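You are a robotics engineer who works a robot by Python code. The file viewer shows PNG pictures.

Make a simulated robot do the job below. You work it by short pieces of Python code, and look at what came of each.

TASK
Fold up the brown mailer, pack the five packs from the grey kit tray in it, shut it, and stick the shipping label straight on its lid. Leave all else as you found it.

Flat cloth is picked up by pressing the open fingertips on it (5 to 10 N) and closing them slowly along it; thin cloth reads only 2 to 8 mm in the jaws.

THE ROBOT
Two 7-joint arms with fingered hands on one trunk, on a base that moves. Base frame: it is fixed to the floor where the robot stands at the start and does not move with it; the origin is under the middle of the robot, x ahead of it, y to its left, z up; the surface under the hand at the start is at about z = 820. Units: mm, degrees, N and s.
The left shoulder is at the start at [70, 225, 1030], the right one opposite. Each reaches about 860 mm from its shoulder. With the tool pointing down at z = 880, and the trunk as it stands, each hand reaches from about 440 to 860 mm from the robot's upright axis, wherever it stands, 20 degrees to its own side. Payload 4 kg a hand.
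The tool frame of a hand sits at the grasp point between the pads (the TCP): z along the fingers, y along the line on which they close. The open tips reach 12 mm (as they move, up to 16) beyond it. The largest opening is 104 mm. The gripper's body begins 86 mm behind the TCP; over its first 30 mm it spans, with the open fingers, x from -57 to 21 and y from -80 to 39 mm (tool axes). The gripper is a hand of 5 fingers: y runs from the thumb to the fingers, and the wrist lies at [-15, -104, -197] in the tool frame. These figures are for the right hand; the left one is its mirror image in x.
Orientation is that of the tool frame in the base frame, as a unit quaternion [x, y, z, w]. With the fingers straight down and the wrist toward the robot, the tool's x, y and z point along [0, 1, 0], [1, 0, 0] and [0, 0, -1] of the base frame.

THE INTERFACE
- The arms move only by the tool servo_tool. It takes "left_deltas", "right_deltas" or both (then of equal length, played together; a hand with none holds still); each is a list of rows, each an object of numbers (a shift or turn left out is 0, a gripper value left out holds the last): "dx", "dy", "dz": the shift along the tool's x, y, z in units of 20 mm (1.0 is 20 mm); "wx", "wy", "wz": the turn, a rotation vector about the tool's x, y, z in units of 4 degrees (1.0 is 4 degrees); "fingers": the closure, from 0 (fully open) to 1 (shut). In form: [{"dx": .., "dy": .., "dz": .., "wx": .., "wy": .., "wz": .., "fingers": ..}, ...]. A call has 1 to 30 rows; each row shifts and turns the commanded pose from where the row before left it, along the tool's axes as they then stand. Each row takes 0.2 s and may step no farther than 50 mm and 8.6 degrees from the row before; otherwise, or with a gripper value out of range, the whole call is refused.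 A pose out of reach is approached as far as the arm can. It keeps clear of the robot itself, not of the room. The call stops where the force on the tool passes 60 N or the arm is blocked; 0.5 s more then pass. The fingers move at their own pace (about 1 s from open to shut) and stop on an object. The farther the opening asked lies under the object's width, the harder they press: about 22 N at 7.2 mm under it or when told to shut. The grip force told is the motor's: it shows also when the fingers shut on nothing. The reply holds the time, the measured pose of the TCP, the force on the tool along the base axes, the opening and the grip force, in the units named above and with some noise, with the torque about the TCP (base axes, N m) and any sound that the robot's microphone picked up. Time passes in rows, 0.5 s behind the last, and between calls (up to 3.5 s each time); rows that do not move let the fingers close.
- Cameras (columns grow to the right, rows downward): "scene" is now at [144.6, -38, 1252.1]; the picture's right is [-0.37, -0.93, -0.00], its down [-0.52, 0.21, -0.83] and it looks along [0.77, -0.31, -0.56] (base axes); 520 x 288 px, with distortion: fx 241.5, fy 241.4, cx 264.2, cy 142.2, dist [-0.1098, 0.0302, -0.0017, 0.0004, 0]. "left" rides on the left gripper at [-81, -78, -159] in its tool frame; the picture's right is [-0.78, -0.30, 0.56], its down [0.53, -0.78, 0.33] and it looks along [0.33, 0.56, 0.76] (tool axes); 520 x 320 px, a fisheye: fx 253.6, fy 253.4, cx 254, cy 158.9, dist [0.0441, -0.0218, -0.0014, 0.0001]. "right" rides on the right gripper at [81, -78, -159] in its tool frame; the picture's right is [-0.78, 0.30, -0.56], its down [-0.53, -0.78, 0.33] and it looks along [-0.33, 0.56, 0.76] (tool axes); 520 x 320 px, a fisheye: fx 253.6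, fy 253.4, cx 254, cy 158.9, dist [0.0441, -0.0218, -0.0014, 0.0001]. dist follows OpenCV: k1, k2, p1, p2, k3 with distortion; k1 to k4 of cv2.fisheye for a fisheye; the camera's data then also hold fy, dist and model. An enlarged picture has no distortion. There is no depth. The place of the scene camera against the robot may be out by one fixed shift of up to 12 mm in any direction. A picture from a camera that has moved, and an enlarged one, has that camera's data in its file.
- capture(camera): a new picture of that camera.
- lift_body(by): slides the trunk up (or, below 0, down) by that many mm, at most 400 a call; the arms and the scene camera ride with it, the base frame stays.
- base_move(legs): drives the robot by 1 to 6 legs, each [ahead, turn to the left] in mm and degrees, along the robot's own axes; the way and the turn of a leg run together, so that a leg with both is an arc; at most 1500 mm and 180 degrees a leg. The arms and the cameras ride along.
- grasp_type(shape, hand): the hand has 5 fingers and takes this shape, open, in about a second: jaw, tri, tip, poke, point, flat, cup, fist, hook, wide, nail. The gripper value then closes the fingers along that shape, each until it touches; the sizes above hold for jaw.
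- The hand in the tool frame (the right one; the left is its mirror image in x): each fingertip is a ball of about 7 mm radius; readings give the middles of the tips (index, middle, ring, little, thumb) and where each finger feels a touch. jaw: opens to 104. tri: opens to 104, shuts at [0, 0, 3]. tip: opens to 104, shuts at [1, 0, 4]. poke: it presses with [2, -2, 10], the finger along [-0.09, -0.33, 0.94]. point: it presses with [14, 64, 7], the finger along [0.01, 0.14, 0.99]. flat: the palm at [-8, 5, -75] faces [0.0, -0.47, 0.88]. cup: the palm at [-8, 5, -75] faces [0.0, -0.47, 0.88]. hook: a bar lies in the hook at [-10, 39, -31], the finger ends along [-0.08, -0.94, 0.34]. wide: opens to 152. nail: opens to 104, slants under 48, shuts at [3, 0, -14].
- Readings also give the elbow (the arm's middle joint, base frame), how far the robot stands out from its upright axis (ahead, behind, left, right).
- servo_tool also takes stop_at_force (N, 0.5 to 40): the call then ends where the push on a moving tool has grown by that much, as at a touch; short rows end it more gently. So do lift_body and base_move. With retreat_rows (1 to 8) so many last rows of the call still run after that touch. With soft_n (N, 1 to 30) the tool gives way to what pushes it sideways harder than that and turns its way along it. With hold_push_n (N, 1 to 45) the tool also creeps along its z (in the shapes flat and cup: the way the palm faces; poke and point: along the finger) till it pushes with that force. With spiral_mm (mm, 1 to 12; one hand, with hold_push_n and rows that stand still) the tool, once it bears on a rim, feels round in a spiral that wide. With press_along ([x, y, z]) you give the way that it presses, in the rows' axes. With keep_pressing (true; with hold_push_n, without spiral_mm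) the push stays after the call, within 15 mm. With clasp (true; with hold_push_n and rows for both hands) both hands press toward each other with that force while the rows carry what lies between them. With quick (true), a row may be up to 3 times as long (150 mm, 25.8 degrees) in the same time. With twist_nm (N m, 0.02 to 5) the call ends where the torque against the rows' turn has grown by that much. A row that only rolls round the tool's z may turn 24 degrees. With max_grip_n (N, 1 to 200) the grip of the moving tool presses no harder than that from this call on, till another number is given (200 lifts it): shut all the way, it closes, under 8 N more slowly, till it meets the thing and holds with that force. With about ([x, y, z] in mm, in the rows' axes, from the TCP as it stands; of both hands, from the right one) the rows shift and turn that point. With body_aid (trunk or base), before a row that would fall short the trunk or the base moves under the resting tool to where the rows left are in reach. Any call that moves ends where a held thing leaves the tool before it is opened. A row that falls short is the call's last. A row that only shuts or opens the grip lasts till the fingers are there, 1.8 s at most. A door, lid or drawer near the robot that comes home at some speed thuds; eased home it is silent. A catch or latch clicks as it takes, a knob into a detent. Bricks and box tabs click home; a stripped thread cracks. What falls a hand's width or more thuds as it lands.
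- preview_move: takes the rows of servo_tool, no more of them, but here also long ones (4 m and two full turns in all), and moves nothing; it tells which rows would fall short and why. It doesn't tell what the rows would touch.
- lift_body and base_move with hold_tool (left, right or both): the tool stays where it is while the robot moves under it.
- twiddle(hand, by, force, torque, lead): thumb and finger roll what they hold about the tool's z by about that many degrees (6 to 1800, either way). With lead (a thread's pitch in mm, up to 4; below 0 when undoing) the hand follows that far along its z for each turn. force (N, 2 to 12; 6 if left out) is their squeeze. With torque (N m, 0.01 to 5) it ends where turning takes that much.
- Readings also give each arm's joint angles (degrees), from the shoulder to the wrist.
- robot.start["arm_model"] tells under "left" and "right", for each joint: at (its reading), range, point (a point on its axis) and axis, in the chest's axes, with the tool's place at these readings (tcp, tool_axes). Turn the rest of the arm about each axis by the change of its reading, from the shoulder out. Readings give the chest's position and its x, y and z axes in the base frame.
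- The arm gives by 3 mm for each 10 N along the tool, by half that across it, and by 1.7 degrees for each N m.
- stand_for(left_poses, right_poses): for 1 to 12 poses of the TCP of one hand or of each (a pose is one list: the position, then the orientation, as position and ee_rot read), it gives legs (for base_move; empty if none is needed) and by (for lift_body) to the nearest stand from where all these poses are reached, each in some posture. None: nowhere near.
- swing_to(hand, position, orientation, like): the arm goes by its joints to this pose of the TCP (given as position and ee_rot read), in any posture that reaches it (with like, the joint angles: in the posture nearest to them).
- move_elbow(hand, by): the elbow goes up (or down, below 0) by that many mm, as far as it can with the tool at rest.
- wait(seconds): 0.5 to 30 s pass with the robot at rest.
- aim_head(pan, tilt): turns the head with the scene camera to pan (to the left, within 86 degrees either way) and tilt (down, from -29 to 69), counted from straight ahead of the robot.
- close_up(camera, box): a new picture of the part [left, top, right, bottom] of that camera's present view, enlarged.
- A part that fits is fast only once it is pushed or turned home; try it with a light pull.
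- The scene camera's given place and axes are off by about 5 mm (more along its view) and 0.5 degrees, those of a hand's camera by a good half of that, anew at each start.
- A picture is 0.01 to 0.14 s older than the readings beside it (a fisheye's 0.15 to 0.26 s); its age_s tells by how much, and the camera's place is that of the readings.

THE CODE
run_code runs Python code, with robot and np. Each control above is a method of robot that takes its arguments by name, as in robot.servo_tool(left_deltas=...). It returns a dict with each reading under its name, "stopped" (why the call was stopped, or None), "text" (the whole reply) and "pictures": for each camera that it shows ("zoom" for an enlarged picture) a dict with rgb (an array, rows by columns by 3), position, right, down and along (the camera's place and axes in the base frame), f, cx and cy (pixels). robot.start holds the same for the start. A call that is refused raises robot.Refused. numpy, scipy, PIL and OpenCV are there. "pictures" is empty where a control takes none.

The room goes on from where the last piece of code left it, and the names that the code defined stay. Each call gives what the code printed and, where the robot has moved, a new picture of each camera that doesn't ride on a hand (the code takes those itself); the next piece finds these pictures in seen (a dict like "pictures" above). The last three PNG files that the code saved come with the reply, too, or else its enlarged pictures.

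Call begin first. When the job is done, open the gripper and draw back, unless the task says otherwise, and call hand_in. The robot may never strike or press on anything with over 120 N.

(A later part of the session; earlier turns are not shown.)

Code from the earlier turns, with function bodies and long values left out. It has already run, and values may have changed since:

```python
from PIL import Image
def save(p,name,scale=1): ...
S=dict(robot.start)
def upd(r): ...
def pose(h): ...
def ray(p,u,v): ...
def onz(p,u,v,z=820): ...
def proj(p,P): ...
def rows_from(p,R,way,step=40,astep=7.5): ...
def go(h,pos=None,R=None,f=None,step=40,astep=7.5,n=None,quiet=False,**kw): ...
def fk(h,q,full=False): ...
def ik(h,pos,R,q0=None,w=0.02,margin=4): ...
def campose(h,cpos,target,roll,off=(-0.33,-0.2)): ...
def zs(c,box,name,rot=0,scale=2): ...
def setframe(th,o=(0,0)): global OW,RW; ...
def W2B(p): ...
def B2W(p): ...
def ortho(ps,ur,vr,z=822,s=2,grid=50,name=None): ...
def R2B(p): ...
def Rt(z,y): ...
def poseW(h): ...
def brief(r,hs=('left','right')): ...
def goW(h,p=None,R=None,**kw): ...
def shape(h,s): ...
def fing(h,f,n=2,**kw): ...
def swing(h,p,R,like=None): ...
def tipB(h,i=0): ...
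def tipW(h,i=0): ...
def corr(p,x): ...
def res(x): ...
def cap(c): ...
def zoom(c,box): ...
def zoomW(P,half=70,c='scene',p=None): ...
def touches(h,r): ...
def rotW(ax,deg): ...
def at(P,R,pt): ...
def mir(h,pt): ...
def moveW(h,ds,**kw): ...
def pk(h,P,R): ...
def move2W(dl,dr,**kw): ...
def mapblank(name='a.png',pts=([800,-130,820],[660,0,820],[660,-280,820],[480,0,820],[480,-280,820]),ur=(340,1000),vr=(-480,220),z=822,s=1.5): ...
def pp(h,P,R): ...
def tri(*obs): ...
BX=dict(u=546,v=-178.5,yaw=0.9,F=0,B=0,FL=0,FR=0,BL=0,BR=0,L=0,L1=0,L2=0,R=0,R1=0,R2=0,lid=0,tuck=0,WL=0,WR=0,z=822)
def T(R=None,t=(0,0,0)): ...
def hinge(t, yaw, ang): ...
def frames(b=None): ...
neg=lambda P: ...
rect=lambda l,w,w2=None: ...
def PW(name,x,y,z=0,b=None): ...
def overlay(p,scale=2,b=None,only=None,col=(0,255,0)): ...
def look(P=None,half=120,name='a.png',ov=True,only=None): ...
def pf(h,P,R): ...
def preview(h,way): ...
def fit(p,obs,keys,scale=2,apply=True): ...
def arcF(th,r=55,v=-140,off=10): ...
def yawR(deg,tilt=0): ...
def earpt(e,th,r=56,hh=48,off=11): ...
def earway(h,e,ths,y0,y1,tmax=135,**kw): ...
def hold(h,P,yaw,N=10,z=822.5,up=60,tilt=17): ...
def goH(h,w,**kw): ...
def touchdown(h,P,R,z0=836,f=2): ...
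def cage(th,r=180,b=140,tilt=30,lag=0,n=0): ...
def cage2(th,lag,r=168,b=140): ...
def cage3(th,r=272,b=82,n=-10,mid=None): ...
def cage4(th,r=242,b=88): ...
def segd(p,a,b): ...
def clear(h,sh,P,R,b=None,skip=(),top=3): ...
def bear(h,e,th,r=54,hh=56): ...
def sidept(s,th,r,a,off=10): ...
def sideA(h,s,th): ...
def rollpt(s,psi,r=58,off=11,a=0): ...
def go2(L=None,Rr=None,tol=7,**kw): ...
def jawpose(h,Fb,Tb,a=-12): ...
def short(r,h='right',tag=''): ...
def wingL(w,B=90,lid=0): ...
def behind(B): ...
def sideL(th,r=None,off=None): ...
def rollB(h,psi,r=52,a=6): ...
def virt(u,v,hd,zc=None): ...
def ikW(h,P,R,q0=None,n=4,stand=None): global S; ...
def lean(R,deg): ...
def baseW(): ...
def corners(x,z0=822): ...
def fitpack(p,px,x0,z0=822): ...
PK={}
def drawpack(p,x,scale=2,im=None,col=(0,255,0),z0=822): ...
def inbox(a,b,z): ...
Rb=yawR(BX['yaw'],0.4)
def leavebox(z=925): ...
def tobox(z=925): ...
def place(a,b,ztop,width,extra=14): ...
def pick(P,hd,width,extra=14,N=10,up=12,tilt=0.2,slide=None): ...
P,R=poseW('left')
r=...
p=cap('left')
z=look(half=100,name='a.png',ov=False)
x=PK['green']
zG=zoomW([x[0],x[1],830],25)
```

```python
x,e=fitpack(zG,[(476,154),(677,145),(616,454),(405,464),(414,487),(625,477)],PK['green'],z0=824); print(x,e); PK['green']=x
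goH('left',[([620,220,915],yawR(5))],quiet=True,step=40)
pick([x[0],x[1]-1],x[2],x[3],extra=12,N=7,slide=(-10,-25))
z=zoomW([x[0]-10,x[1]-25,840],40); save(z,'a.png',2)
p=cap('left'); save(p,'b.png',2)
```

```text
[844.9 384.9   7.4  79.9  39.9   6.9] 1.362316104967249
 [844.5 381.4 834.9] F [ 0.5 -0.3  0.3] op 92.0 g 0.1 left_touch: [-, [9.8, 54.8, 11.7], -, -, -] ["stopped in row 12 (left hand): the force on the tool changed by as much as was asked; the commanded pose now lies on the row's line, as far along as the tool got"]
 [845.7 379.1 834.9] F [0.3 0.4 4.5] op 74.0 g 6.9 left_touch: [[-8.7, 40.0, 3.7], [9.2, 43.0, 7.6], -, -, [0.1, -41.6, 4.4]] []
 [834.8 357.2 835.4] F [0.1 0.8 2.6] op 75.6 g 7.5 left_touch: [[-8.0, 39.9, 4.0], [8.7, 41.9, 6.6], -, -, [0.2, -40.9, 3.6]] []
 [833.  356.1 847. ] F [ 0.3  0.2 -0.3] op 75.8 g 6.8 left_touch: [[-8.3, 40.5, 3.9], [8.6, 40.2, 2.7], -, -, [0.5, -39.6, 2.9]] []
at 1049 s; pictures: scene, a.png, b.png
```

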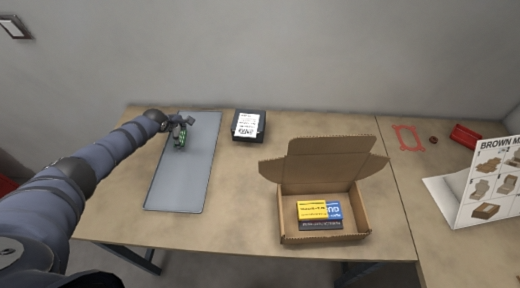

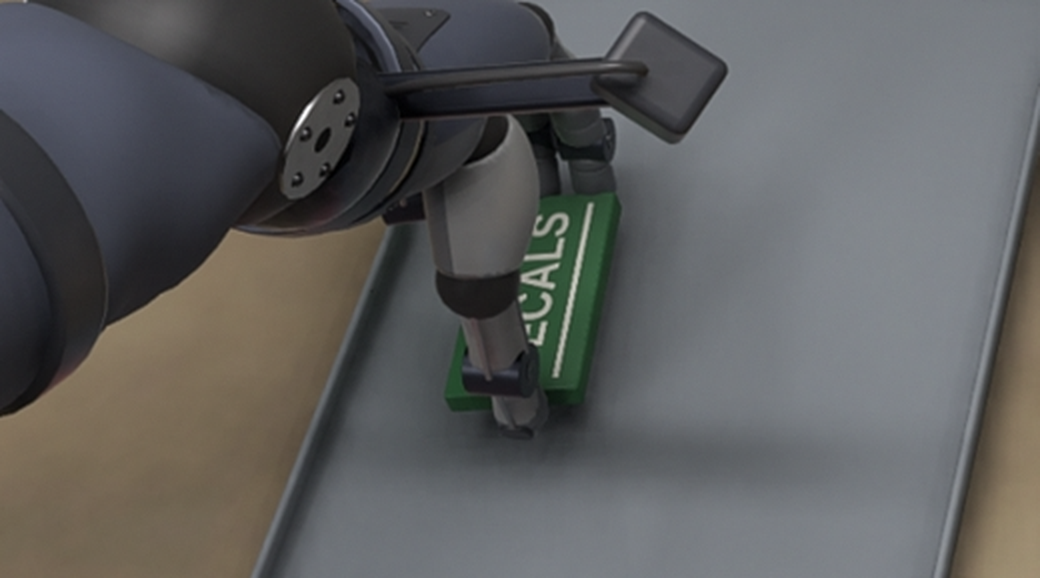

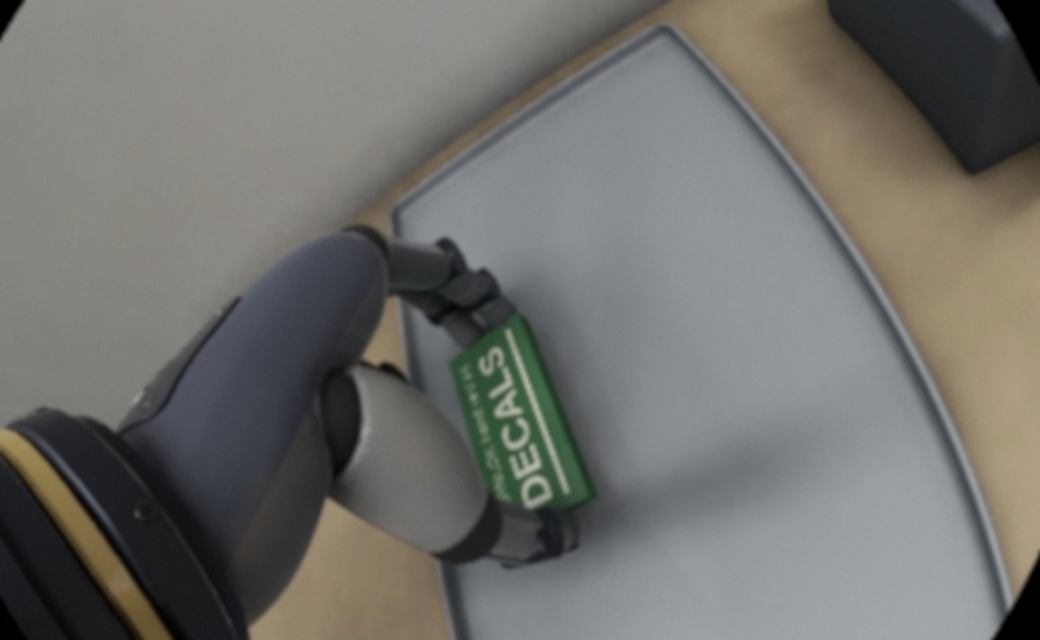

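```python
z=look(half=60,P=[560,-150,860],name='a.png',ov=False)
P,R=poseW('left')
r=goH('left',[([P[0],P[1],885],R),([620,220,915],Rb),([540,120,925],Rb),(inbox(-12,150,925),Rb),(inbox(-5,-46,925),Rb)],quiet=True,step=25,astep=6); short(r,'left')
p=cap('left'); save(p,'b.png',2)
```

```text
[ 554.7 -193.9  926.2] F [-0.8  0.1  0.7] op 76.5 g 7.3 left_touch: [[-9.1, 39.1, 3.2], [8.8, 39.6, 4.0], -, -, [1.3, -40.4, 2.7]] []
at 1056 s; pictures: scene, a.png, b.png
```

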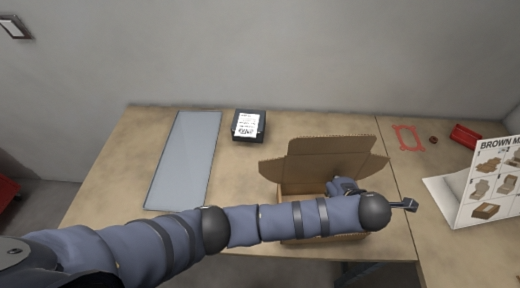

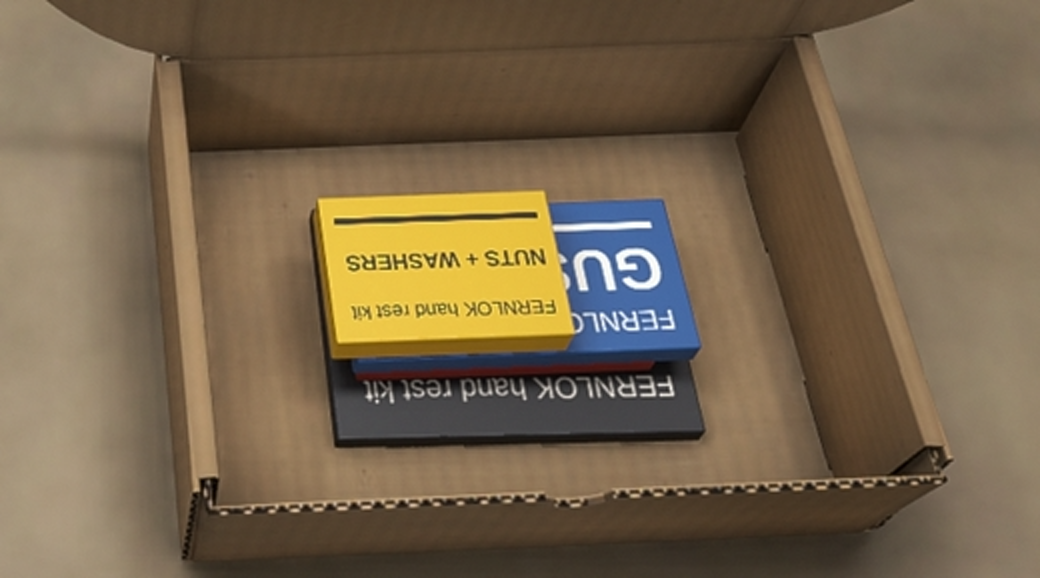

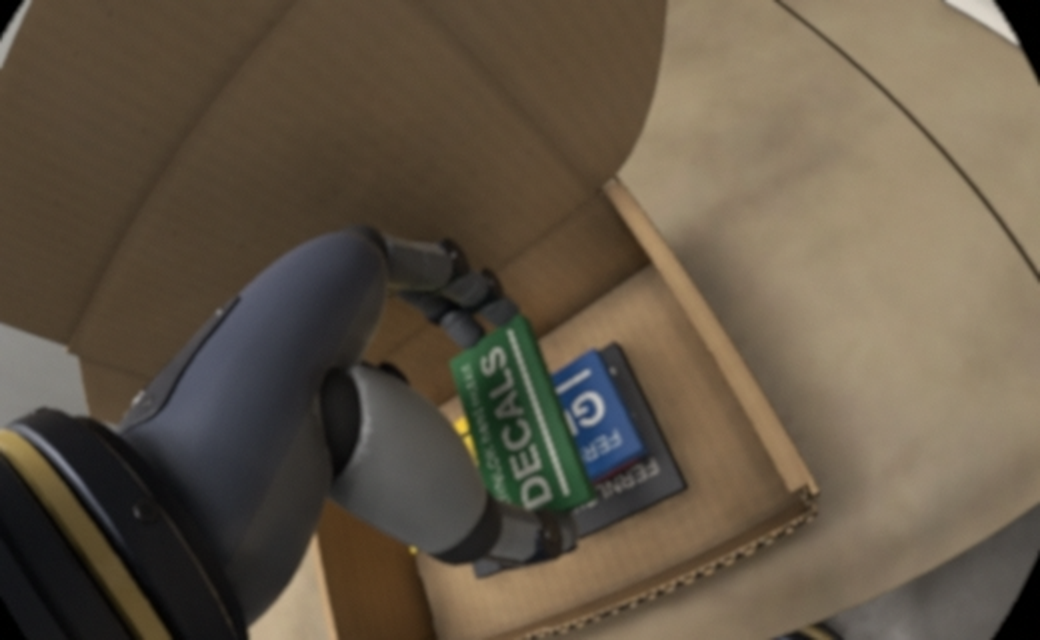

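```python
def tobase(Pw): return np.linalg.solve(frames()['base'],np.r_[Pw,1])[:3]+[0,0,BX['z']]
h2=lambda q:(q+0.5)/2-0.5
for nm,a,b in [('blue far right',(664,199),(596,350)),('blue near right',(701,347),(642,452)),('black near right',(704,430),(687,487)),('R wall back top',(813,36),(615,178))]:
    t=tri((z,h2(a[0]),h2(a[1])),(p,h2(b[0]),h2(b[1]))); t=t[0] if isinstance(t,tuple) else t
    print(nm,tobase(B2W(t)))
for q in [(545,190),(574,333),(318,198),(335,344)]: print('yel',tobase(B2W(onz(z,h2(q[0]),h2(q[1]),881))))
P=poseW('left')[0]
for q in [(449,358),(519,315),(592,496)]: print('green',tobase(B2W(onz(p,h2(q[0]),h2(q[1]),P[2]-3)))-tobase(P))
```

```text
blue far right [ 32.5 -65.9 860.4]
blue near right [-25.9 -65.2 862. ]
black near right [-44.8 -70.2 830. ]
R wall back top [  77.1 -122.8  905. ]
yel [ 29.  -15.8 881. ]
yel [-25.1 -15.1 881. ]
yel [ 29.1  68.2 881. ]
yel [-25.8  69.2 881. ]
green [41.2 23.8 -3. ]
green [ 38.5 -15.4  -3. ]
green [-42.4 -15.4  -3. ]
at 1056 s; pictures: none, as the robot has not moved
```

```python
place(4,-45,862,80,extra=10)
leavebox()
z=look(half=70,P=[560,-150,860],name='a.png',ov=False)
```

```text
[ 566.9 -193.4  887.9] F [-0.8  0.4  0.2] op 75.3 g 6.5 left_touch: [[-9.3, 39.1, 4.2], [8.8, 39.3, 4.2], -, -, [0.0, -40.7, 2.8]] []
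 [ 565.5 -194.3  871.3] F [0.6 0.8 1.4] op 75.3 g 7.4 left_touch: [[-8.7, 39.1, 4.8], [9.3, 39.2, 3.7], -, -, [0.1, -40.5, 3.5]] ["stopped in row 12 (left hand): the force on the tool changed by as much as was asked; the commanded pose now lies on the row's line, as far along as the tool got"]
 [ 565.4 -194.5  871. ] F [0.2 0.1 0.4] op 90.2 g 0.0 None []
 [ 565.3 -194.2  929.4] F [-0.8  0.3  0. ] op 90.1 g 0.2 None []
at 1067 s; pictures: scene, a.png
```

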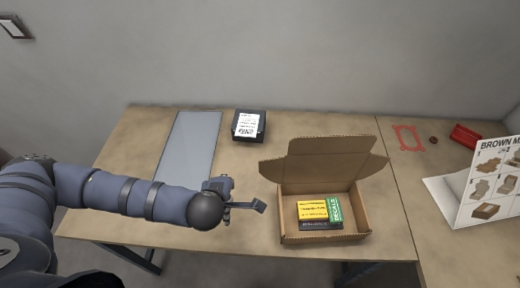

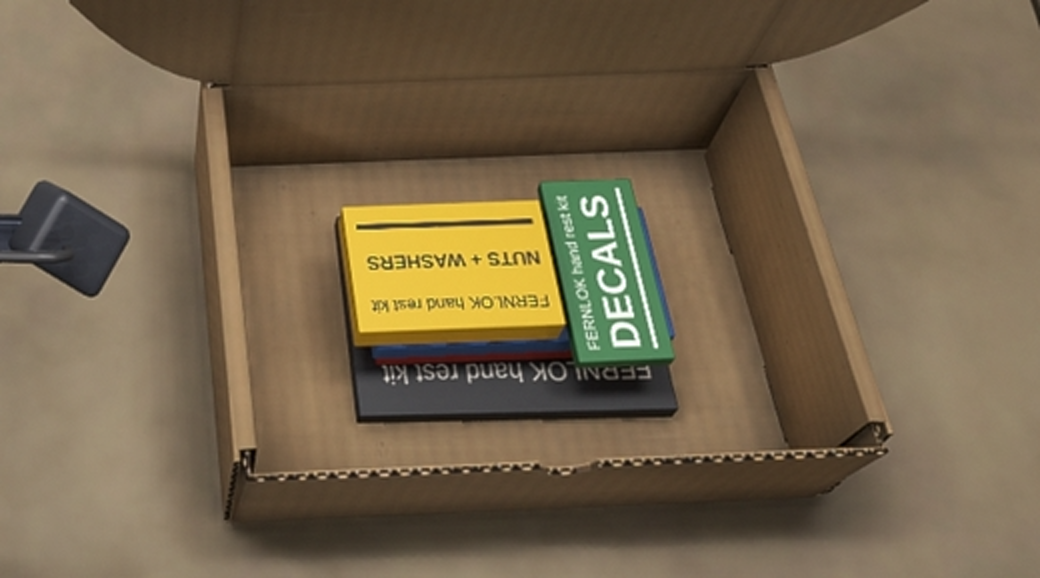

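```python
goH('left',[([560,200,960],yawR(-45,10))],quiet=True,step=40,astep=8)
r=shape('left','point'); print(S['left_fingertips'],S['left_opening'],S['right_fingertips'])
r=upd(robot.aim_head(pan=-5,tilt=45))
z=look(P=[600,-150,980],half=120,name='a.png')
```

```text
[[-14.0, 63.5, -0.5], [9.1, -8.6, -52.3], [25.1, -10.5, -57.0], [37.7, -9.7, -63.8], [-18.2, 33.9, -27.7]] 0.0 [[12.5, 59.1, 2.3], [-9.0, -6.5, -58.3], [-24.9, -9.9, -62.5], [-36.3, -10.1, -67.6], [17.8, 30.8, -26.5]]
at 1071 s; pictures: scene, a.png
```

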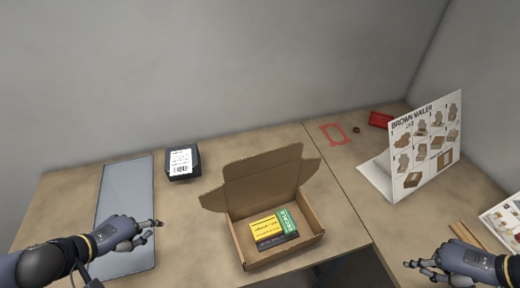

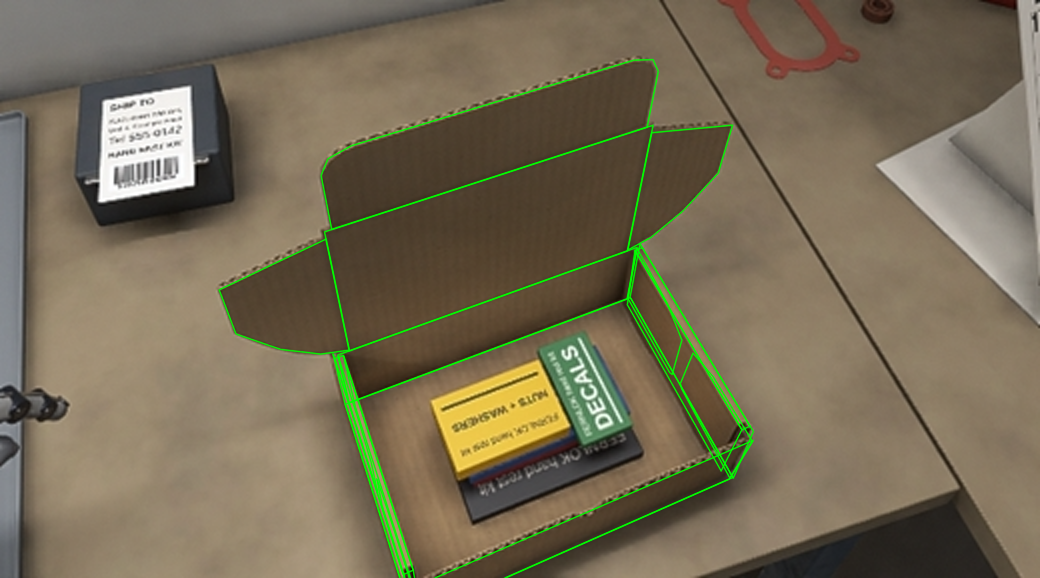

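```python
def tp(h,P,R): return at(P,R,np.array(S[h+'_fingertips'][0]))
def wingpose(h,w,off=0,x=50,y=100,b=None,tilt=18):
    sg=1 if h=='left' else -1; k='WL' if h=='left' else 'WR'
    b=dict(b or BX); b[k]=w
    P=PW(k,x,-sg*y,-9.5-off,b=b); R=yawR(b['yaw']-sg*(95-0.55*max(0,w-40)),tilt)
    return tp(h,P,R),R,b
def prop(h,bb,y=72,off=0,tilt=35,hd=15,b=None):
    b=b or BX; sg=1 if h=='right' else -1
    P=PW('lid',y,bb,7.5+off,b=b); R=yawR(b['yaw']+sg*hd,tilt); return tp(h,P,R),R
for h,o,bb in(('left','right',88),('right','left',-88)):
    for w in (0,30,60,90,115,135):
        P,R,b=wingpose(h,w); print(h,w,P,clear(h,'point',P,R,b),ikW(h,P,R,n=2))
    P,R=prop(o,bb); b=dict(BX); b['WL' if h=='left' else 'WR']=70; print(' prop',P,clear(o,'point',P,R,b),ikW(o,P,R,n=3))
```

```text
left 0 [639.9  80.5 980. ] [(0.8, 'dip1', 'WL'), (7.4, 'pip1', 'WL'), (9.5, 'th', 'WL')] (array([ 35.,  54., -53.,  92., 111., -50., -70.]), 0.0, 0.0, 52)
left 30 [614.   75.9 979.2] [(6.6, 'dip1', 'WL'), (17.3, 'pip1', 'WL'), (19.4, 'th', 'WL')] (array([ 34.,  56., -55.,  98., 111., -46., -68.]), 0.0, 0.0, 46)
left 60 [582.   60.5 978.5] [(9.2, 'dip1', 'WL'), (22.3, 'pip1', 'WL'), (26.2, 'th', 'WL')] (array([ 37.,  63., -68., 111.,  97., -26., -46.]), 0.0, 0.0, 33)
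left 90 [555.4  33.7 978.1] [(10.2, 'dip1', 'WL'), (24.3, 'pip1', 'WL'), (30.6, 'th', 'WL')] (array([ 56.,  63., -98., 123.,   7., -21.,  56.]), 0.0, 0.0, 21)
left 115 [544.5   6.3 978.1] [(10.5, 'dip1', 'WL'), (24.9, 'pip1', 'WL'), (33.4, 'th', 'WL')] (array([ 45.,  56., -90., 128.,  -5., -44.,  69.]), 0.0, 0.0, 16)
left 135 [543.5 -15.7 978.4] [(10.4, 'dip1', 'WL'), (24.7, 'pip1', 'WL'), (34.7, 'th', 'WL')] (array([ 42.,  47., -89., 129., -10., -61.,  75.]), 0.0, 0.0, 15)
 prop [575.6 -84.4 939.2] [(10.8, 'dip1', 'lid'), (22.9, 'dip1', 'WL'), (28.9, 'pip1', 'lid')] (array([ -5.,  16., -37., 108.,  -6., -24.,  18.]), 0.0, 0.0, 36)
right 0 [ 681.5 -355.9  983.7] [(-1.0, 'dip1', 'WR'), (6.0, 'th', 'WR'), (6.9, 'pip1', 'WR')] (array([  69.,   16.,  -51.,    7.,  100., -100., -125.]), 14.7, 6.3, 5)
right 30 [ 655.1 -356.5  982.8] [(3.5, 'dip1', 'WR'), (15.5, 'pip1', 'WR'), (15.8, 'th', 'WR')] (array([  68.,   17.,  -51.,    8.,  100., -103., -125.]), 6.6, 2.8, 6)
right 60 [ 621.4 -347.3  982.2] [(5.6, 'dip1', 'WR'), (19.7, 'pip1', 'WR'), (22.6, 'th', 'WR')] (array([  77.,   37., -115.,   46.,  -17.,   76.,   62.]), 0.0, 0.0, 32)
right 90 [ 590.9 -326.   981.8] [(6.6, 'dip1', 'WR'), (21.4, 'pip1', 'WR'), (27.0, 'th', 'WR')] (array([ 42.,  49., -52.,  75., 117., -66., -84.]), 0.0, 0.0, 47)
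right 115 [ 575.7 -301.3  981.8] [(7.0, 'dip1', 'WR'), (21.9, 'pip1', 'WR'), (29.9, 'th', 'WR')] (array([ 35.,  56., -53.,  92., 113., -46., -68.]), 0.0, 0.0, 51)
right 135 [ 571.1 -280.   982. ] [(7.1, 'dip1', 'WR'), (21.8, 'pip1', 'WR'), (31.3, 'th', 'WR')] (array([ 36.,  60., -61., 102., 101., -29., -48.]), 0.0, 0.0, 42)
 prop [ 586.5 -207.8  934.8] [(12.4, 'dip1', 'lid'), (25.5, 'dip1', 'WR'), (30.6, 'pip1', 'lid')] (array([ 35.,  -1., -89.,  81., -37., -85.,  95.]), 0.0, 0.0, 22)
at 1071 s; pictures: none, as the robot has not moved
```

```python
Pp,Rp=prop('right',86,off=0.5); Pp2,_=prop('right',86,off=45)
Pw,Rw,_=wingpose('left',-4,off=5); Pw2=Pw+[0,70,20]
Lw=[([600,200,1000],Rw),(Pw2,Rw),(Pw,Rw)]
Rr=[([450,-300,990],yawR(25,25)),(Pp2+[-20,-40,15],Rp),(Pp2,Rp)]
preview('right',Rr+[(Pp,Rp)]); preview('left',Lw)
r=go2(Lw,Rr,step=35,astep=7)
r=goH('right',[(Pp,Rp)],step=8,stop_at_force=1.2); print(tipW('right'),tipW('left'))
z=look(P=[620,-60,980],half=80,name='a.png')
```

```text
every row is in reach
right fingertips at the last pose, as now bent (base frame): [[570.0, -246.0, 971.0], [482.0, -272.0, 982.0], [478.0, -288.0, 985.0], [476.0, -300.0, 988.0], [530.0, -243.0, 979.0]]
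every row is in reach
left fingertips at the last pose, as now bent (base frame): [[608.0, -177.0, 1000.0], [655.0, -104.0, 1032.0], [672.0, -105.0, 1037.0], [684.0, -106.0, 1040.0], [617.0, -139.0, 1015.0]]
t=1075.6 stop=
  left W=[646.9  81.  980.4] F=[-0.5 -0.2 -0.5] T=[0.0, 0.03, -0.01] open=0.0 g=0.1
  right W=[531.7 -90.9 937.6] F=[0.  0.5 0.3] T=[0.03, -0.01, 0.0] open=0.0 g=0.0
t=1077.8 stop=
  right W=[574.2 -87.3 939.8] F=[ 0.3  0.2 -0.2] T=[0.0, 0.0, -0.05] open=0.0 g=0.1
[615.8 -57.2 971.6] [ 633.7   21.  1000.3]
at 1078 s; pictures: scene, a.png
```

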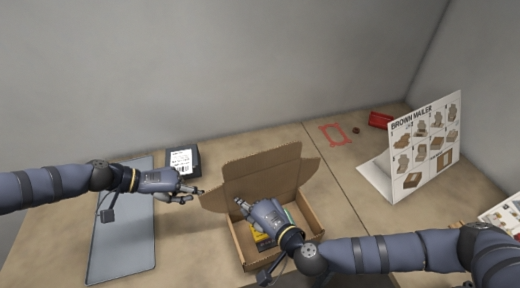

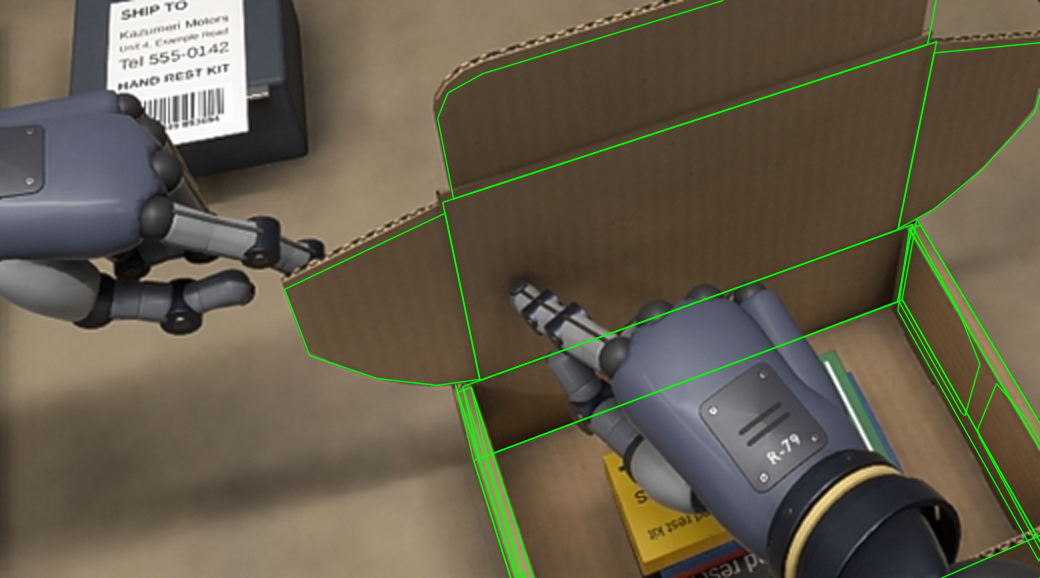

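```python
def sweep(h,ws,**kw):
    way=[wingpose(h,w,**kw)[:2] for w in ws]
    r=goH(h,way,quiet=True,step=10,astep=6); brief(r); return r
sweep('left',[0,8,16,24,32]); sweep('left',[40,48,56,64,72])
BX['WL']=72
z=look(P=[600,-60,980],half=80,name='a.png')
```

```text
t=1079.3 stop=
  left W=[611.8  73.1 980.2] F=[0.2 0.6 0. ] T=[0.03, 0.02, 0.07] open=96.1 g=0.2
  right W=[574.  -86.5 939.2] F=[-1.8  0.1 -0.5] T=[-0.03, -0.02, 0.01] open=96.0 g=0.0
  | left_touch: [[-18.4, 67.5, 5.9], -, -, -, -]
  | right_touch: [[9.8, 68.2, 4.2], -, -, -, -]
t=1081.7 stop=
  left W=[570.3  48.8 977.9] F=[1.  2.5 0.3] T=[-0.07, -0.0, 0.03] open=96.1 g=0.1
  right W=[574.2 -86.3 939.6] F=[-0.8 -0.1 -0.9] T=[0.0, -0.04, -0.01] open=0.1 g=0.0
  | left_touch: [[-19.0, 66.3, 5.5], -, -, -, -]
  | right_touch: [[9.7, 69.5, 5.3], -, -, -, -]
at 1082 s; pictures: scene, a.png
```

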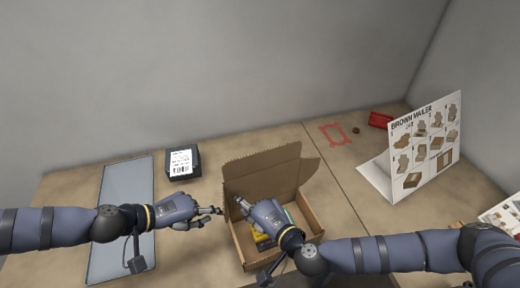

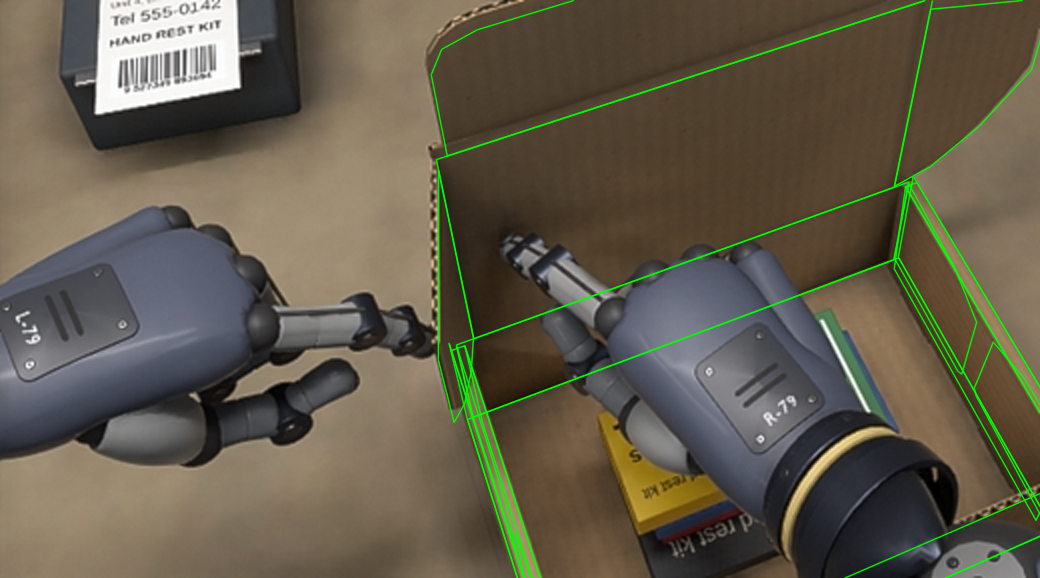

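```python
Pq,Rq=prop('right',0,off=50,y=85)
goH('right',[(prop('right',70,off=15)[0],Rq),(Pq,Rq)],quiet=True,step=20)
sweep('left',[80,88,96,104]); sweep('left',[111,118,125],y=95)
BX['WL']=125
z=look(P=[600,-60,980],half=80,name='a.png')
Image.fromarray(overlay(z,2,only=['none'])).save('b.png')
```

```text
t=1085.4 stop=
  left W=[547.   19.6 979.2] F=[0.2 1.7 0. ] T=[-0.01, 0.04, 0.08] open=96.0 g=0.0
  right W=[ 534.8 -179.5  947.4] F=[-0.4  0.3  0.1] T=[0.0, -0.01, 0.0] open=0.1 g=0.0
  | left_touch: [[-18.2, 67.1, 5.8], -, -, -, -]
t=1086.7 stop=
  left W=[542.9  -7.9 974.4] F=[ 0.   1.3 -0.3] T=[-0.04, -0.0, 0.03] open=0.0 g=0.1
  right W=[ 534.8 -179.6  947.4] F=[-0.5 -0.6 -0.3] T=[-0.0, -0.02, 0.0] open=0.1 g=0.0
  | left_touch: [[-14.9, 69.0, 4.9], -, -, -, -]
at 1087 s; pictures: scene, a.png, b.png
```

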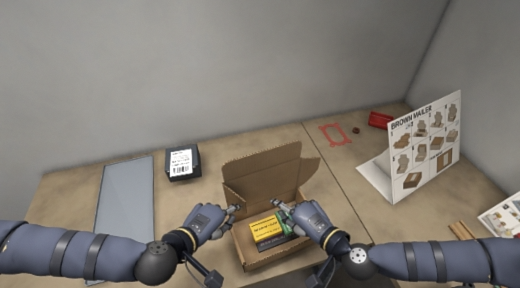

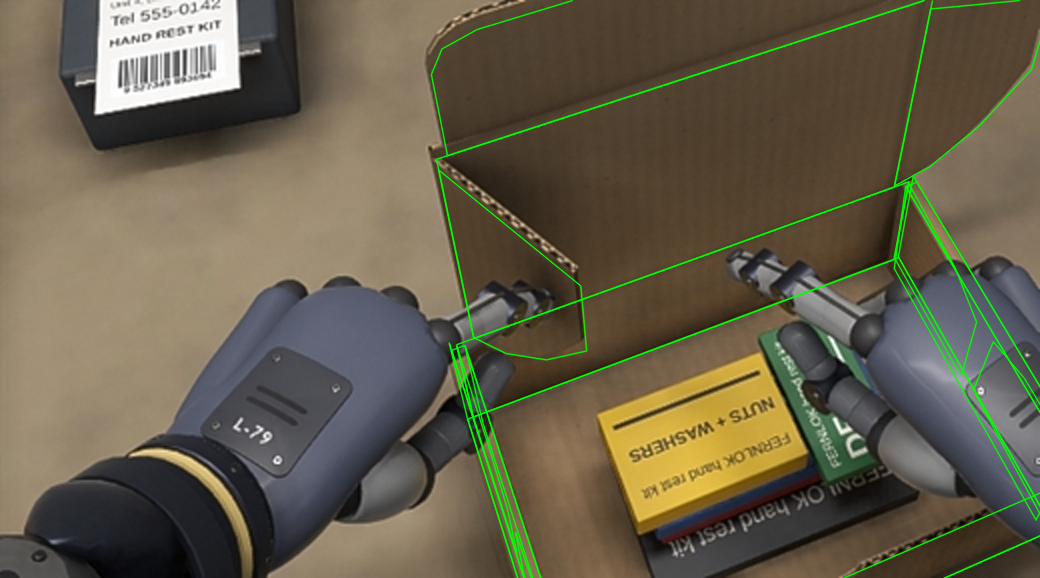

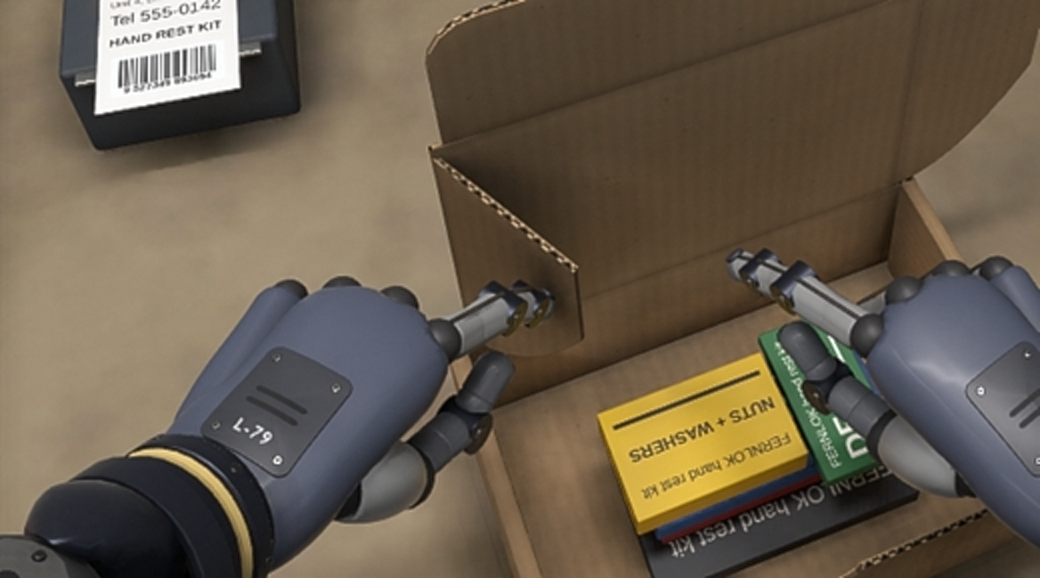

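```python
sweep('left',[131],y=95)
way=[wingpose('left',w,y=95,off=o)[:2] for w,o in((118,0),(104,0),(90,2),(80,8),(75,30))]
goH('left',way,quiet=True,step=15)
BX['WL']=87
z=look(P=[600,-60,980],half=80,name='a.png')
Image.fromarray(overlay(z,2,only=['none'])).save('b.png')
```

```text
t=1087.4 stop=
  left W=[545.9 -12.9 974.9] F=[-1.1  2.4  0.6] T=[-0.1, -0.06, 0.03] open=0.0 g=0.1
  right W=[ 534.8 -179.9  947.6] F=[-0.1  0.2  0. ] T=[0.03, 0.02, 0.01] open=0.1 g=0.0
  | left_touch: [[-12.6, 69.5, 4.9], -, -, -, -]
at 1090 s; pictures: scene, a.png, b.png
```

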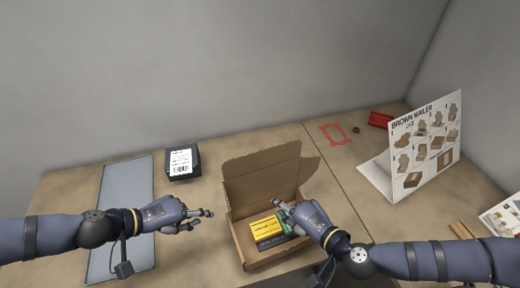

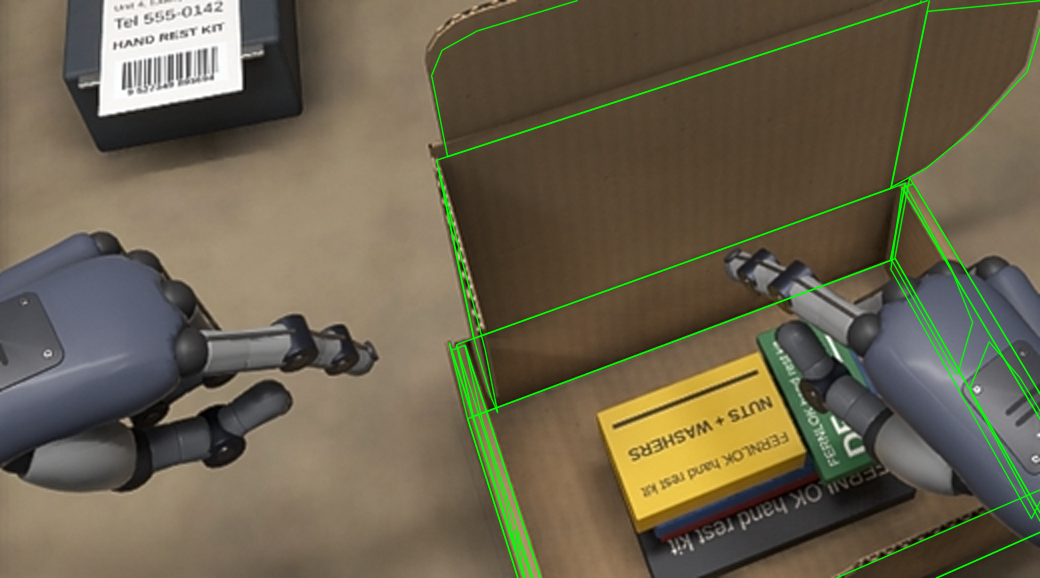

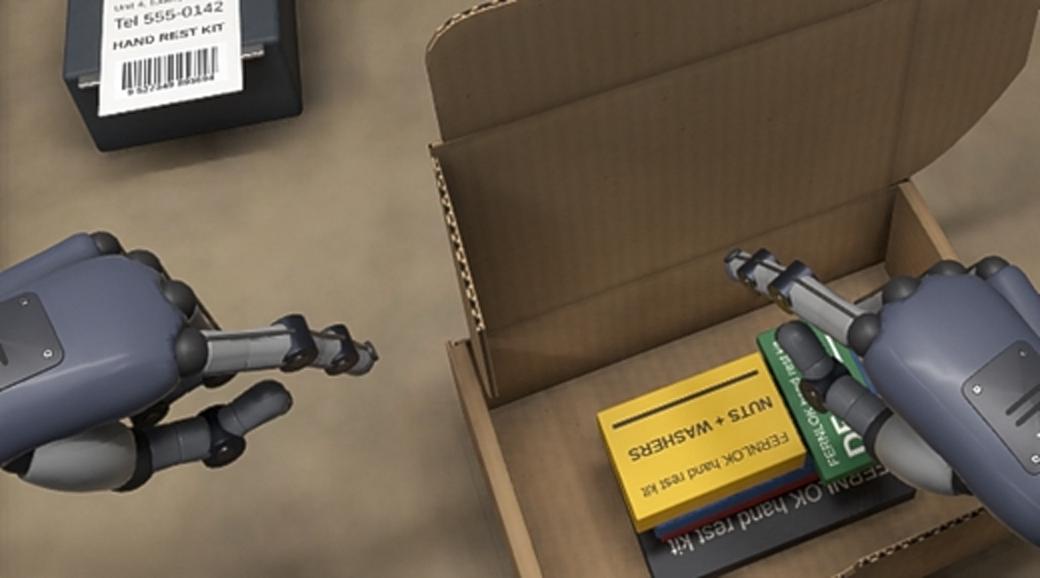

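```python
BX['WL']=88
go2([([500,130,1000],yawR(-40,25))],[([460,-220,990],yawR(20,30))],quiet=True,step=30,tol=15)
b0=baseW()
for h in ('left','right'): print(h,np.hypot(*(tipW(h)[:2]-b0[:2])),S[h+'_joint angles'])
r=upd(robot.base_move(legs=[[-60,0]])); print(baseW(),r['stopped'])
b0=baseW(); tgt=np.array([80,-125]); d=b0[:2]-tgt; hd=np.degrees(np.arctan2(d[1],d[0])); print(hd,np.linalg.norm(d))
r=upd(robot.base_move(legs=[[0,float(hd-b0[2])]])); print(baseW(),r['stopped'])
if not r['stopped']:
    r=upd(robot.base_move(legs=[[-float(np.linalg.norm(d)),0],[0,float(4-hd)]])); brief(r); print(baseW())
r=upd(robot.aim_head(pan=-5,tilt=45))
z=look(P=[600,-150,980],half=120,name='a.png')
```

```text
left 420.7988593681192 [44.2, 80.8, -106.2, 138.4, -47.3, -40.9, 104.2]
right 429.7642322459967 [36.1, 69.8, -95.4, 132.4, 132.0, 40.8, -78.8]
[ 63.   17.2 -11.5] None
96.83054176737501 143.2161450430149
[64.1 15.8 95.8] None
t=1103.2 stop=
  left W=[ 401.9  104.  1000.2] F=[-0.3 -0.1 -0.4] T=[-0.0, 0.01, -0.02] open=96.1 g=0.0
  right W=[ 466.4 -239.7  988.4] F=[-0.4 -0.9  0.7] T=[-0.01, -0.0, 0.01] open=0.1 g=0.0
[  76.5 -126.3    5.5]
at 1104 s; pictures: scene, a.png
```

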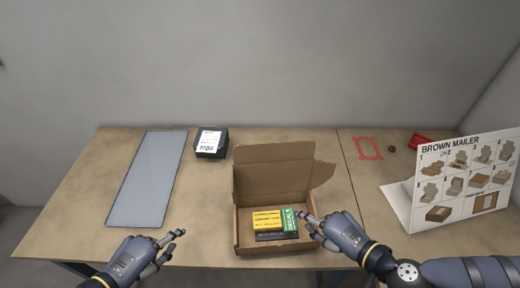

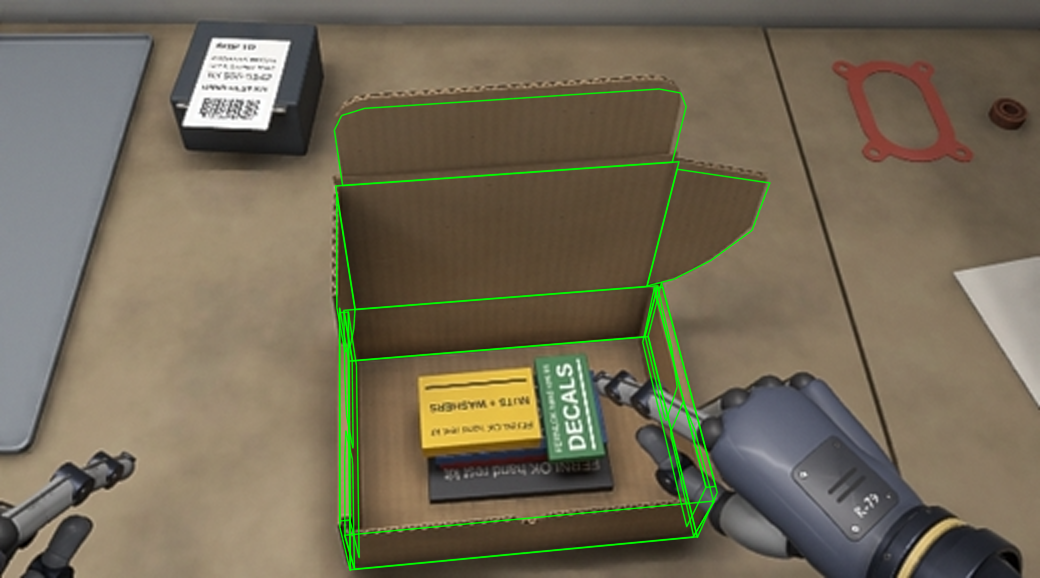

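```python
BX['lid']=-0.2
def wingpose(h,w,off=0,x=52,y=102,b=None,tilt=8,h0=88):
    sg=1 if h=='left' else -1; k='WL' if h=='left' else 'WR'
    b=dict(b or BX); b[k]=w
    P=PW(k,x,-sg*y,-9.5-off,b=b); R=yawR(b['yaw']-sg*(h0-0.5*max(0,w-30)),tilt+0.1*max(0,w))
    return tp(h,P,R),R,b
print(S['right_fingertips'],S['right_joint angles'])
q=None
for w in (0,30,60,90,115,135):
    P,R,b=wingpose('right',w); k=ikW('right',P,R,q0=q,n=1); q=k[0]; print(w,P,clear('right','point',P,R,b),k,'wrist',P+R.apply([-15,-104,-197]))
P,R=prop('left',-86); print(' prop',P,clear('left','point',P,R),ikW('left',P,R,n=1))
Pw,Rw,_=wingpose('right',-1,off=6)
Rr=[([520,-330,1010],yawR(50,20)),([600,-410,1040],yawR(80,10)),(Pw+[8,-45,35],Rw),(Pw,Rw)]
preview('right',Rr)
```

```text
[[13.4, 62.9, 0.1], [-9.0, -6.5, -58.3], [-24.9, -9.9, -62.5], [-36.3, -10.1, -67.6], [17.8, 30.8, -26.5]] [36.1, 69.7, -95.3, 132.3, 132.0, 40.8, -78.8]
0 [ 678.6 -365.3  992.9] [(-1.6, 'dip1', 'WR'), (6.2, 'th', 'WR'), (7.4, 'pip1', 'WR')] (array([ 72.,  47., -94.,  56., 138., -68., -98.]), 0.0, 0.0, 26) wrist [ 702.  -494.5 1173.5]
30 [ 651.2 -365.3  989.5] [(3.6, 'dip1', 'WR'), (14.3, 'pip1', 'WR'), (15.3, 'th', 'WR')] (array([ 70.,  52., -93.,  64., 140., -65., -99.]), 0.0, 0.0, 24) wrist [ 675.2 -503.7 1163. ]
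60 [ 611.1 -353.8  986.1] [(6.3, 'dip1', 'WR'), (18.5, 'pip1', 'WR'), (21.1, 'th', 'WR')] (array([ 66.,  64., -94.,  85., 141., -44., -89.]), 0.0, 0.0, 23) wrist [ 596.7 -502.4 1152.1]
90 [ 581.2 -327.7  982.8] [(8.6, 'dip1', 'WR'), (22.5, 'pip1', 'WR'), (26.9, 'th', 'WR')] (array([ 65.,  70., -99., 101., 140., -20., -79.]), 0.0, 0.0, 24) wrist [ 525.  -475.2 1140.8]
115 [ 567.7 -299.6  980.2] [(10.1, 'dip1', 'WR'), (25.2, 'pip1', 'WR'), (31.4, 'th', 'WR')] (array([  73.,   70., -114.,  112.,  147.,    4.,  -78.]), 0.0, 0.0, 17) wrist [ 476.7 -436.7 1131.2]
135 [ 565.1 -276.3  978.2] [(10.9, 'dip1', 'WR'), (26.8, 'pip1', 'WR'), (34.4, 'th', 'WR')] (array([  71.,   67., -116.,  117.,  152.,   22.,  -79.]), 0.0, 0.0, 12) wrist [ 447.9 -398.9 1123.4]
 prop [ 588.6 -205.6  936. ] [(12.0, 'dip1', 'lid'), (28.0, 'dip1', 'WR'), (30.5, 'pip1', 'lid')] (array([ 39.,   6., -93.,  87., -34., -70.,  93.]), 0.0, 0.0, 29)
every row is in reach
right fingertips at the last pose, as now bent (base frame): [[541.0, -494.0, 1002.0], [544.0, -574.0, 1049.0], [559.0, -582.0, 1054.0], [570.0, -585.0, 1058.0], [528.0, -527.0, 1024.0]]
at 1104 s; pictures: scene
```

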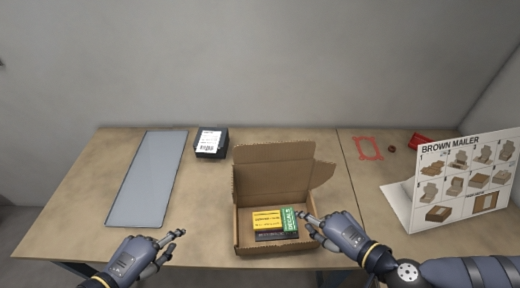

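```python
Pp,Rp=prop('left',-86,off=1.5); Pp2,_=prop('left',-86,off=45)
Lw=[([430,30,1000],yawR(-20,30)),([470,-100,975],Rp),(Pp2+[-15,20,10],Rp),(Pp2,Rp)]
r=go2(Lw,Rr,step=30,astep=7)
r=goH('left',[(Pp,Rp)],step=8,stop_at_force=1.2); print(tipW('right'),tipW('left'),B2W(S['right_elbow']))
z=look(P=[640,-250,980],half=80,name='a.png')
```

```text
t=1108.0 stop=
  left W=[ 542.6 -210.   935.8] F=[-0.1  0.2 -0.4] T=[0.0, 0.0, 0.01] open=96.1 g=0.0
  right W=[ 683.6 -363.6  993.5] F=[0.3 0.3 0.2] T=[0.01, 0.01, -0.04] open=0.1 g=0.1
t=1110.2 stop=
  left W=[ 586.8 -204.8  935. ] F=[-0.6 -0.8  0.1] T=[0.05, -0.06, 0.01] open=96.1 g=0.2
  | left_touch: [[-9.6, 68.1, 4.6], -, -, -, -]
[ 666.2 -302.7 1002.5] [ 635.2 -227.3  970.1] [ 419.4 -543.  1291.9]
at 1110 s; pictures: scene, a.png
```

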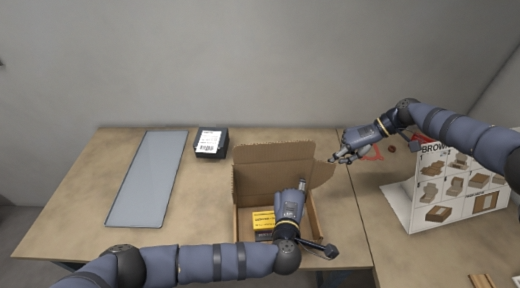

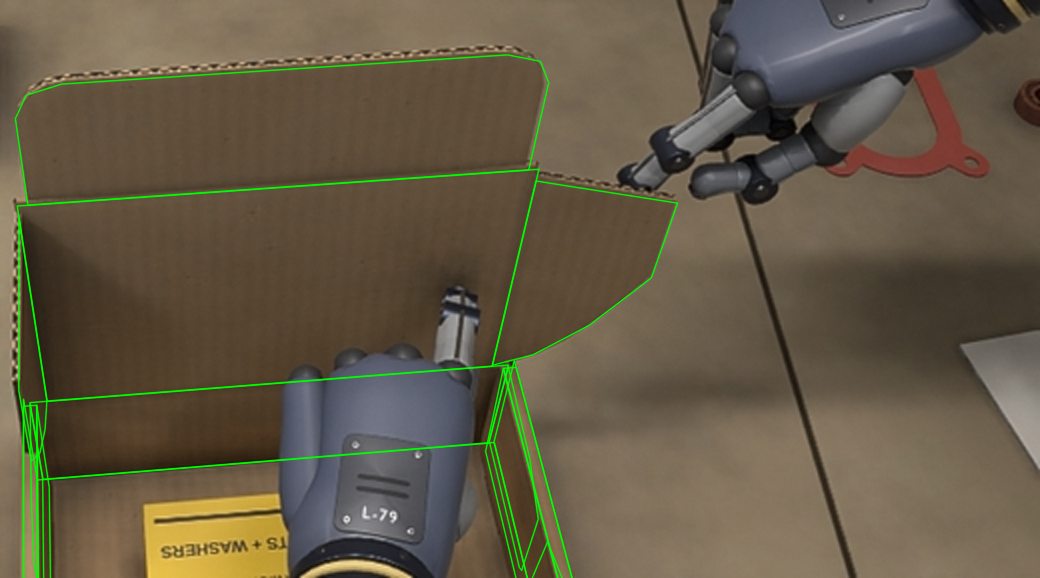

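```python
sweep('right',[0,8,16,24,32]); sweep('right',[40,48,56,64,70])
BX['WR']=70
z=look(P=[620,-220,980],half=80,name='a.png')
```

```text
t=1111.7 stop=
  left W=[ 584.3 -204.3  934.5] F=[-5.1  0.6  1.4] T=[-0.04, -0.22, -0.06] open=96.1 g=0.0
  right W=[ 650.6 -363.6  989.5] F=[2.7 0.2 0.2] T=[-0.05, 0.0, -0.18] open=96.0 g=0.0
  | left_touch: [[-10.1, 67.3, 6.6], -, -, -, -]
  | right_touch: [[16.8, 67.3, 3.5], -, -, -, -]
t=1114.0 stop=
  left W=[ 584.4 -205.9  934.6] F=[-1.9  1.  -0.4] T=[0.02, -0.02, -0.05] open=0.2 g=0.1
  right W=[ 596.9 -348.4  984.3] F=[ 1.1 -1.3 -1.1] T=[0.01, -0.01, -0.07] open=0.0 g=0.0
  | left_touch: [[-10.5, 71.0, 3.7], -, -, -, -]
  | right_touch: [[18.0, 69.4, 5.3], -, -, -, -]
at 1114 s; pictures: scene, a.png
```

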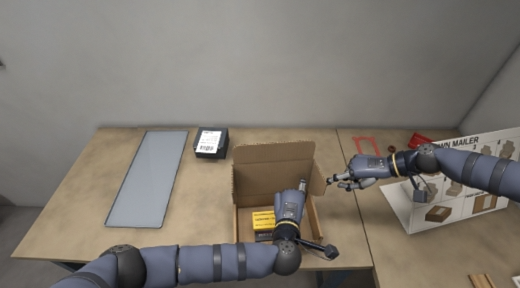

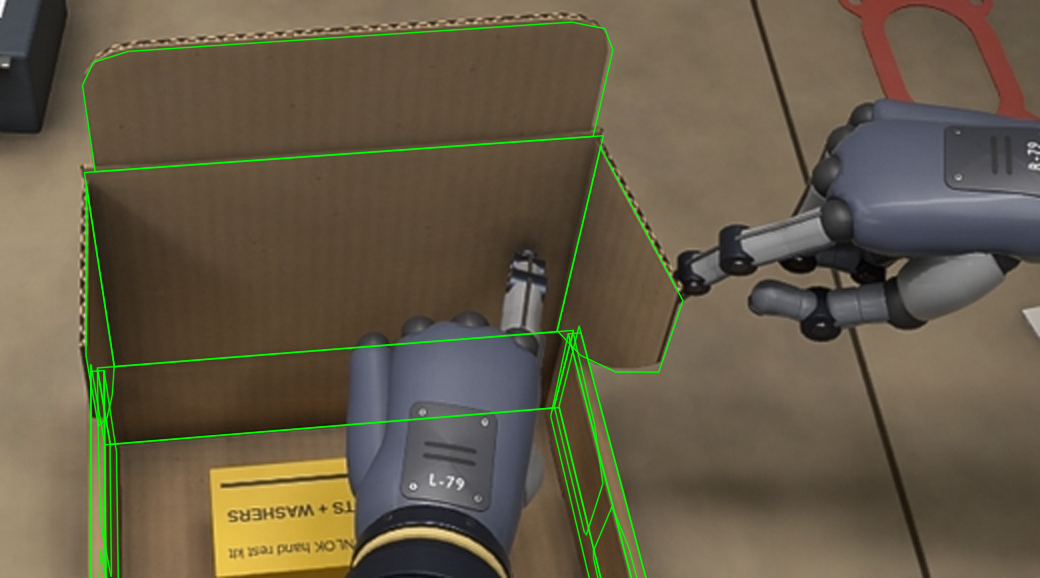

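```python
goH('left',[(prop('left',-70,off=15)[0],Rp),(prop('left',0,off=70,y=85)[0],Rp),prop('left',60,off=95,y=95,hd=25)],quiet=True,step=20)
sweep('right',[80,88,96,104],x=50,y=100); sweep('right',[111,118,125,130],x=50,y=95)
BX['WR']=130
z=look(P=[620,-220,980],half=80,name='a.png')
way=[wingpose('right',w,x=50,y=95,off=o)[:2] for w,o in((118,0),(104,0),(90,2),(80,8),(78,30))]
goH('right',way,quiet=True,step=15)
BX['WR']=88
z=look(P=[600,-150,980],half=90,name='b.png')
Image.fromarray(overlay(z,2,only=['none'])).save('c.png')
```

```text
t=1118.5 stop=
  left W=[486.3 -61.2 956.5] F=[ 0.3 -0.1 -0.3] T=[0.03, -0.01, 0.0] open=95.9 g=0.1
  right W=[ 575.8 -311.4  979. ] F=[ 1.  -2.5 -0.1] T=[0.03, -0.0, -0.06] open=95.9 g=0.1
  | right_touch: [[19.7, 67.8, 4.7], -, -, -, -]
t=1119.8 stop=
  left W=[486.2 -61.2 956.4] F=[-0.1  1.1 -0.7] T=[-0.04, -0.0, 0.01] open=95.9 g=0.2
  right W=[ 567.4 -284.1  971.4] F=[-0.6 -2.2  1.9] T=[0.13, -0.0, -0.02] open=0.0 g=0.0
  | right_touch: [[18.6, 68.2, 5.0], -, -, -, -]
at 1122 s; pictures: scene, a.png, b.png, c.png
```

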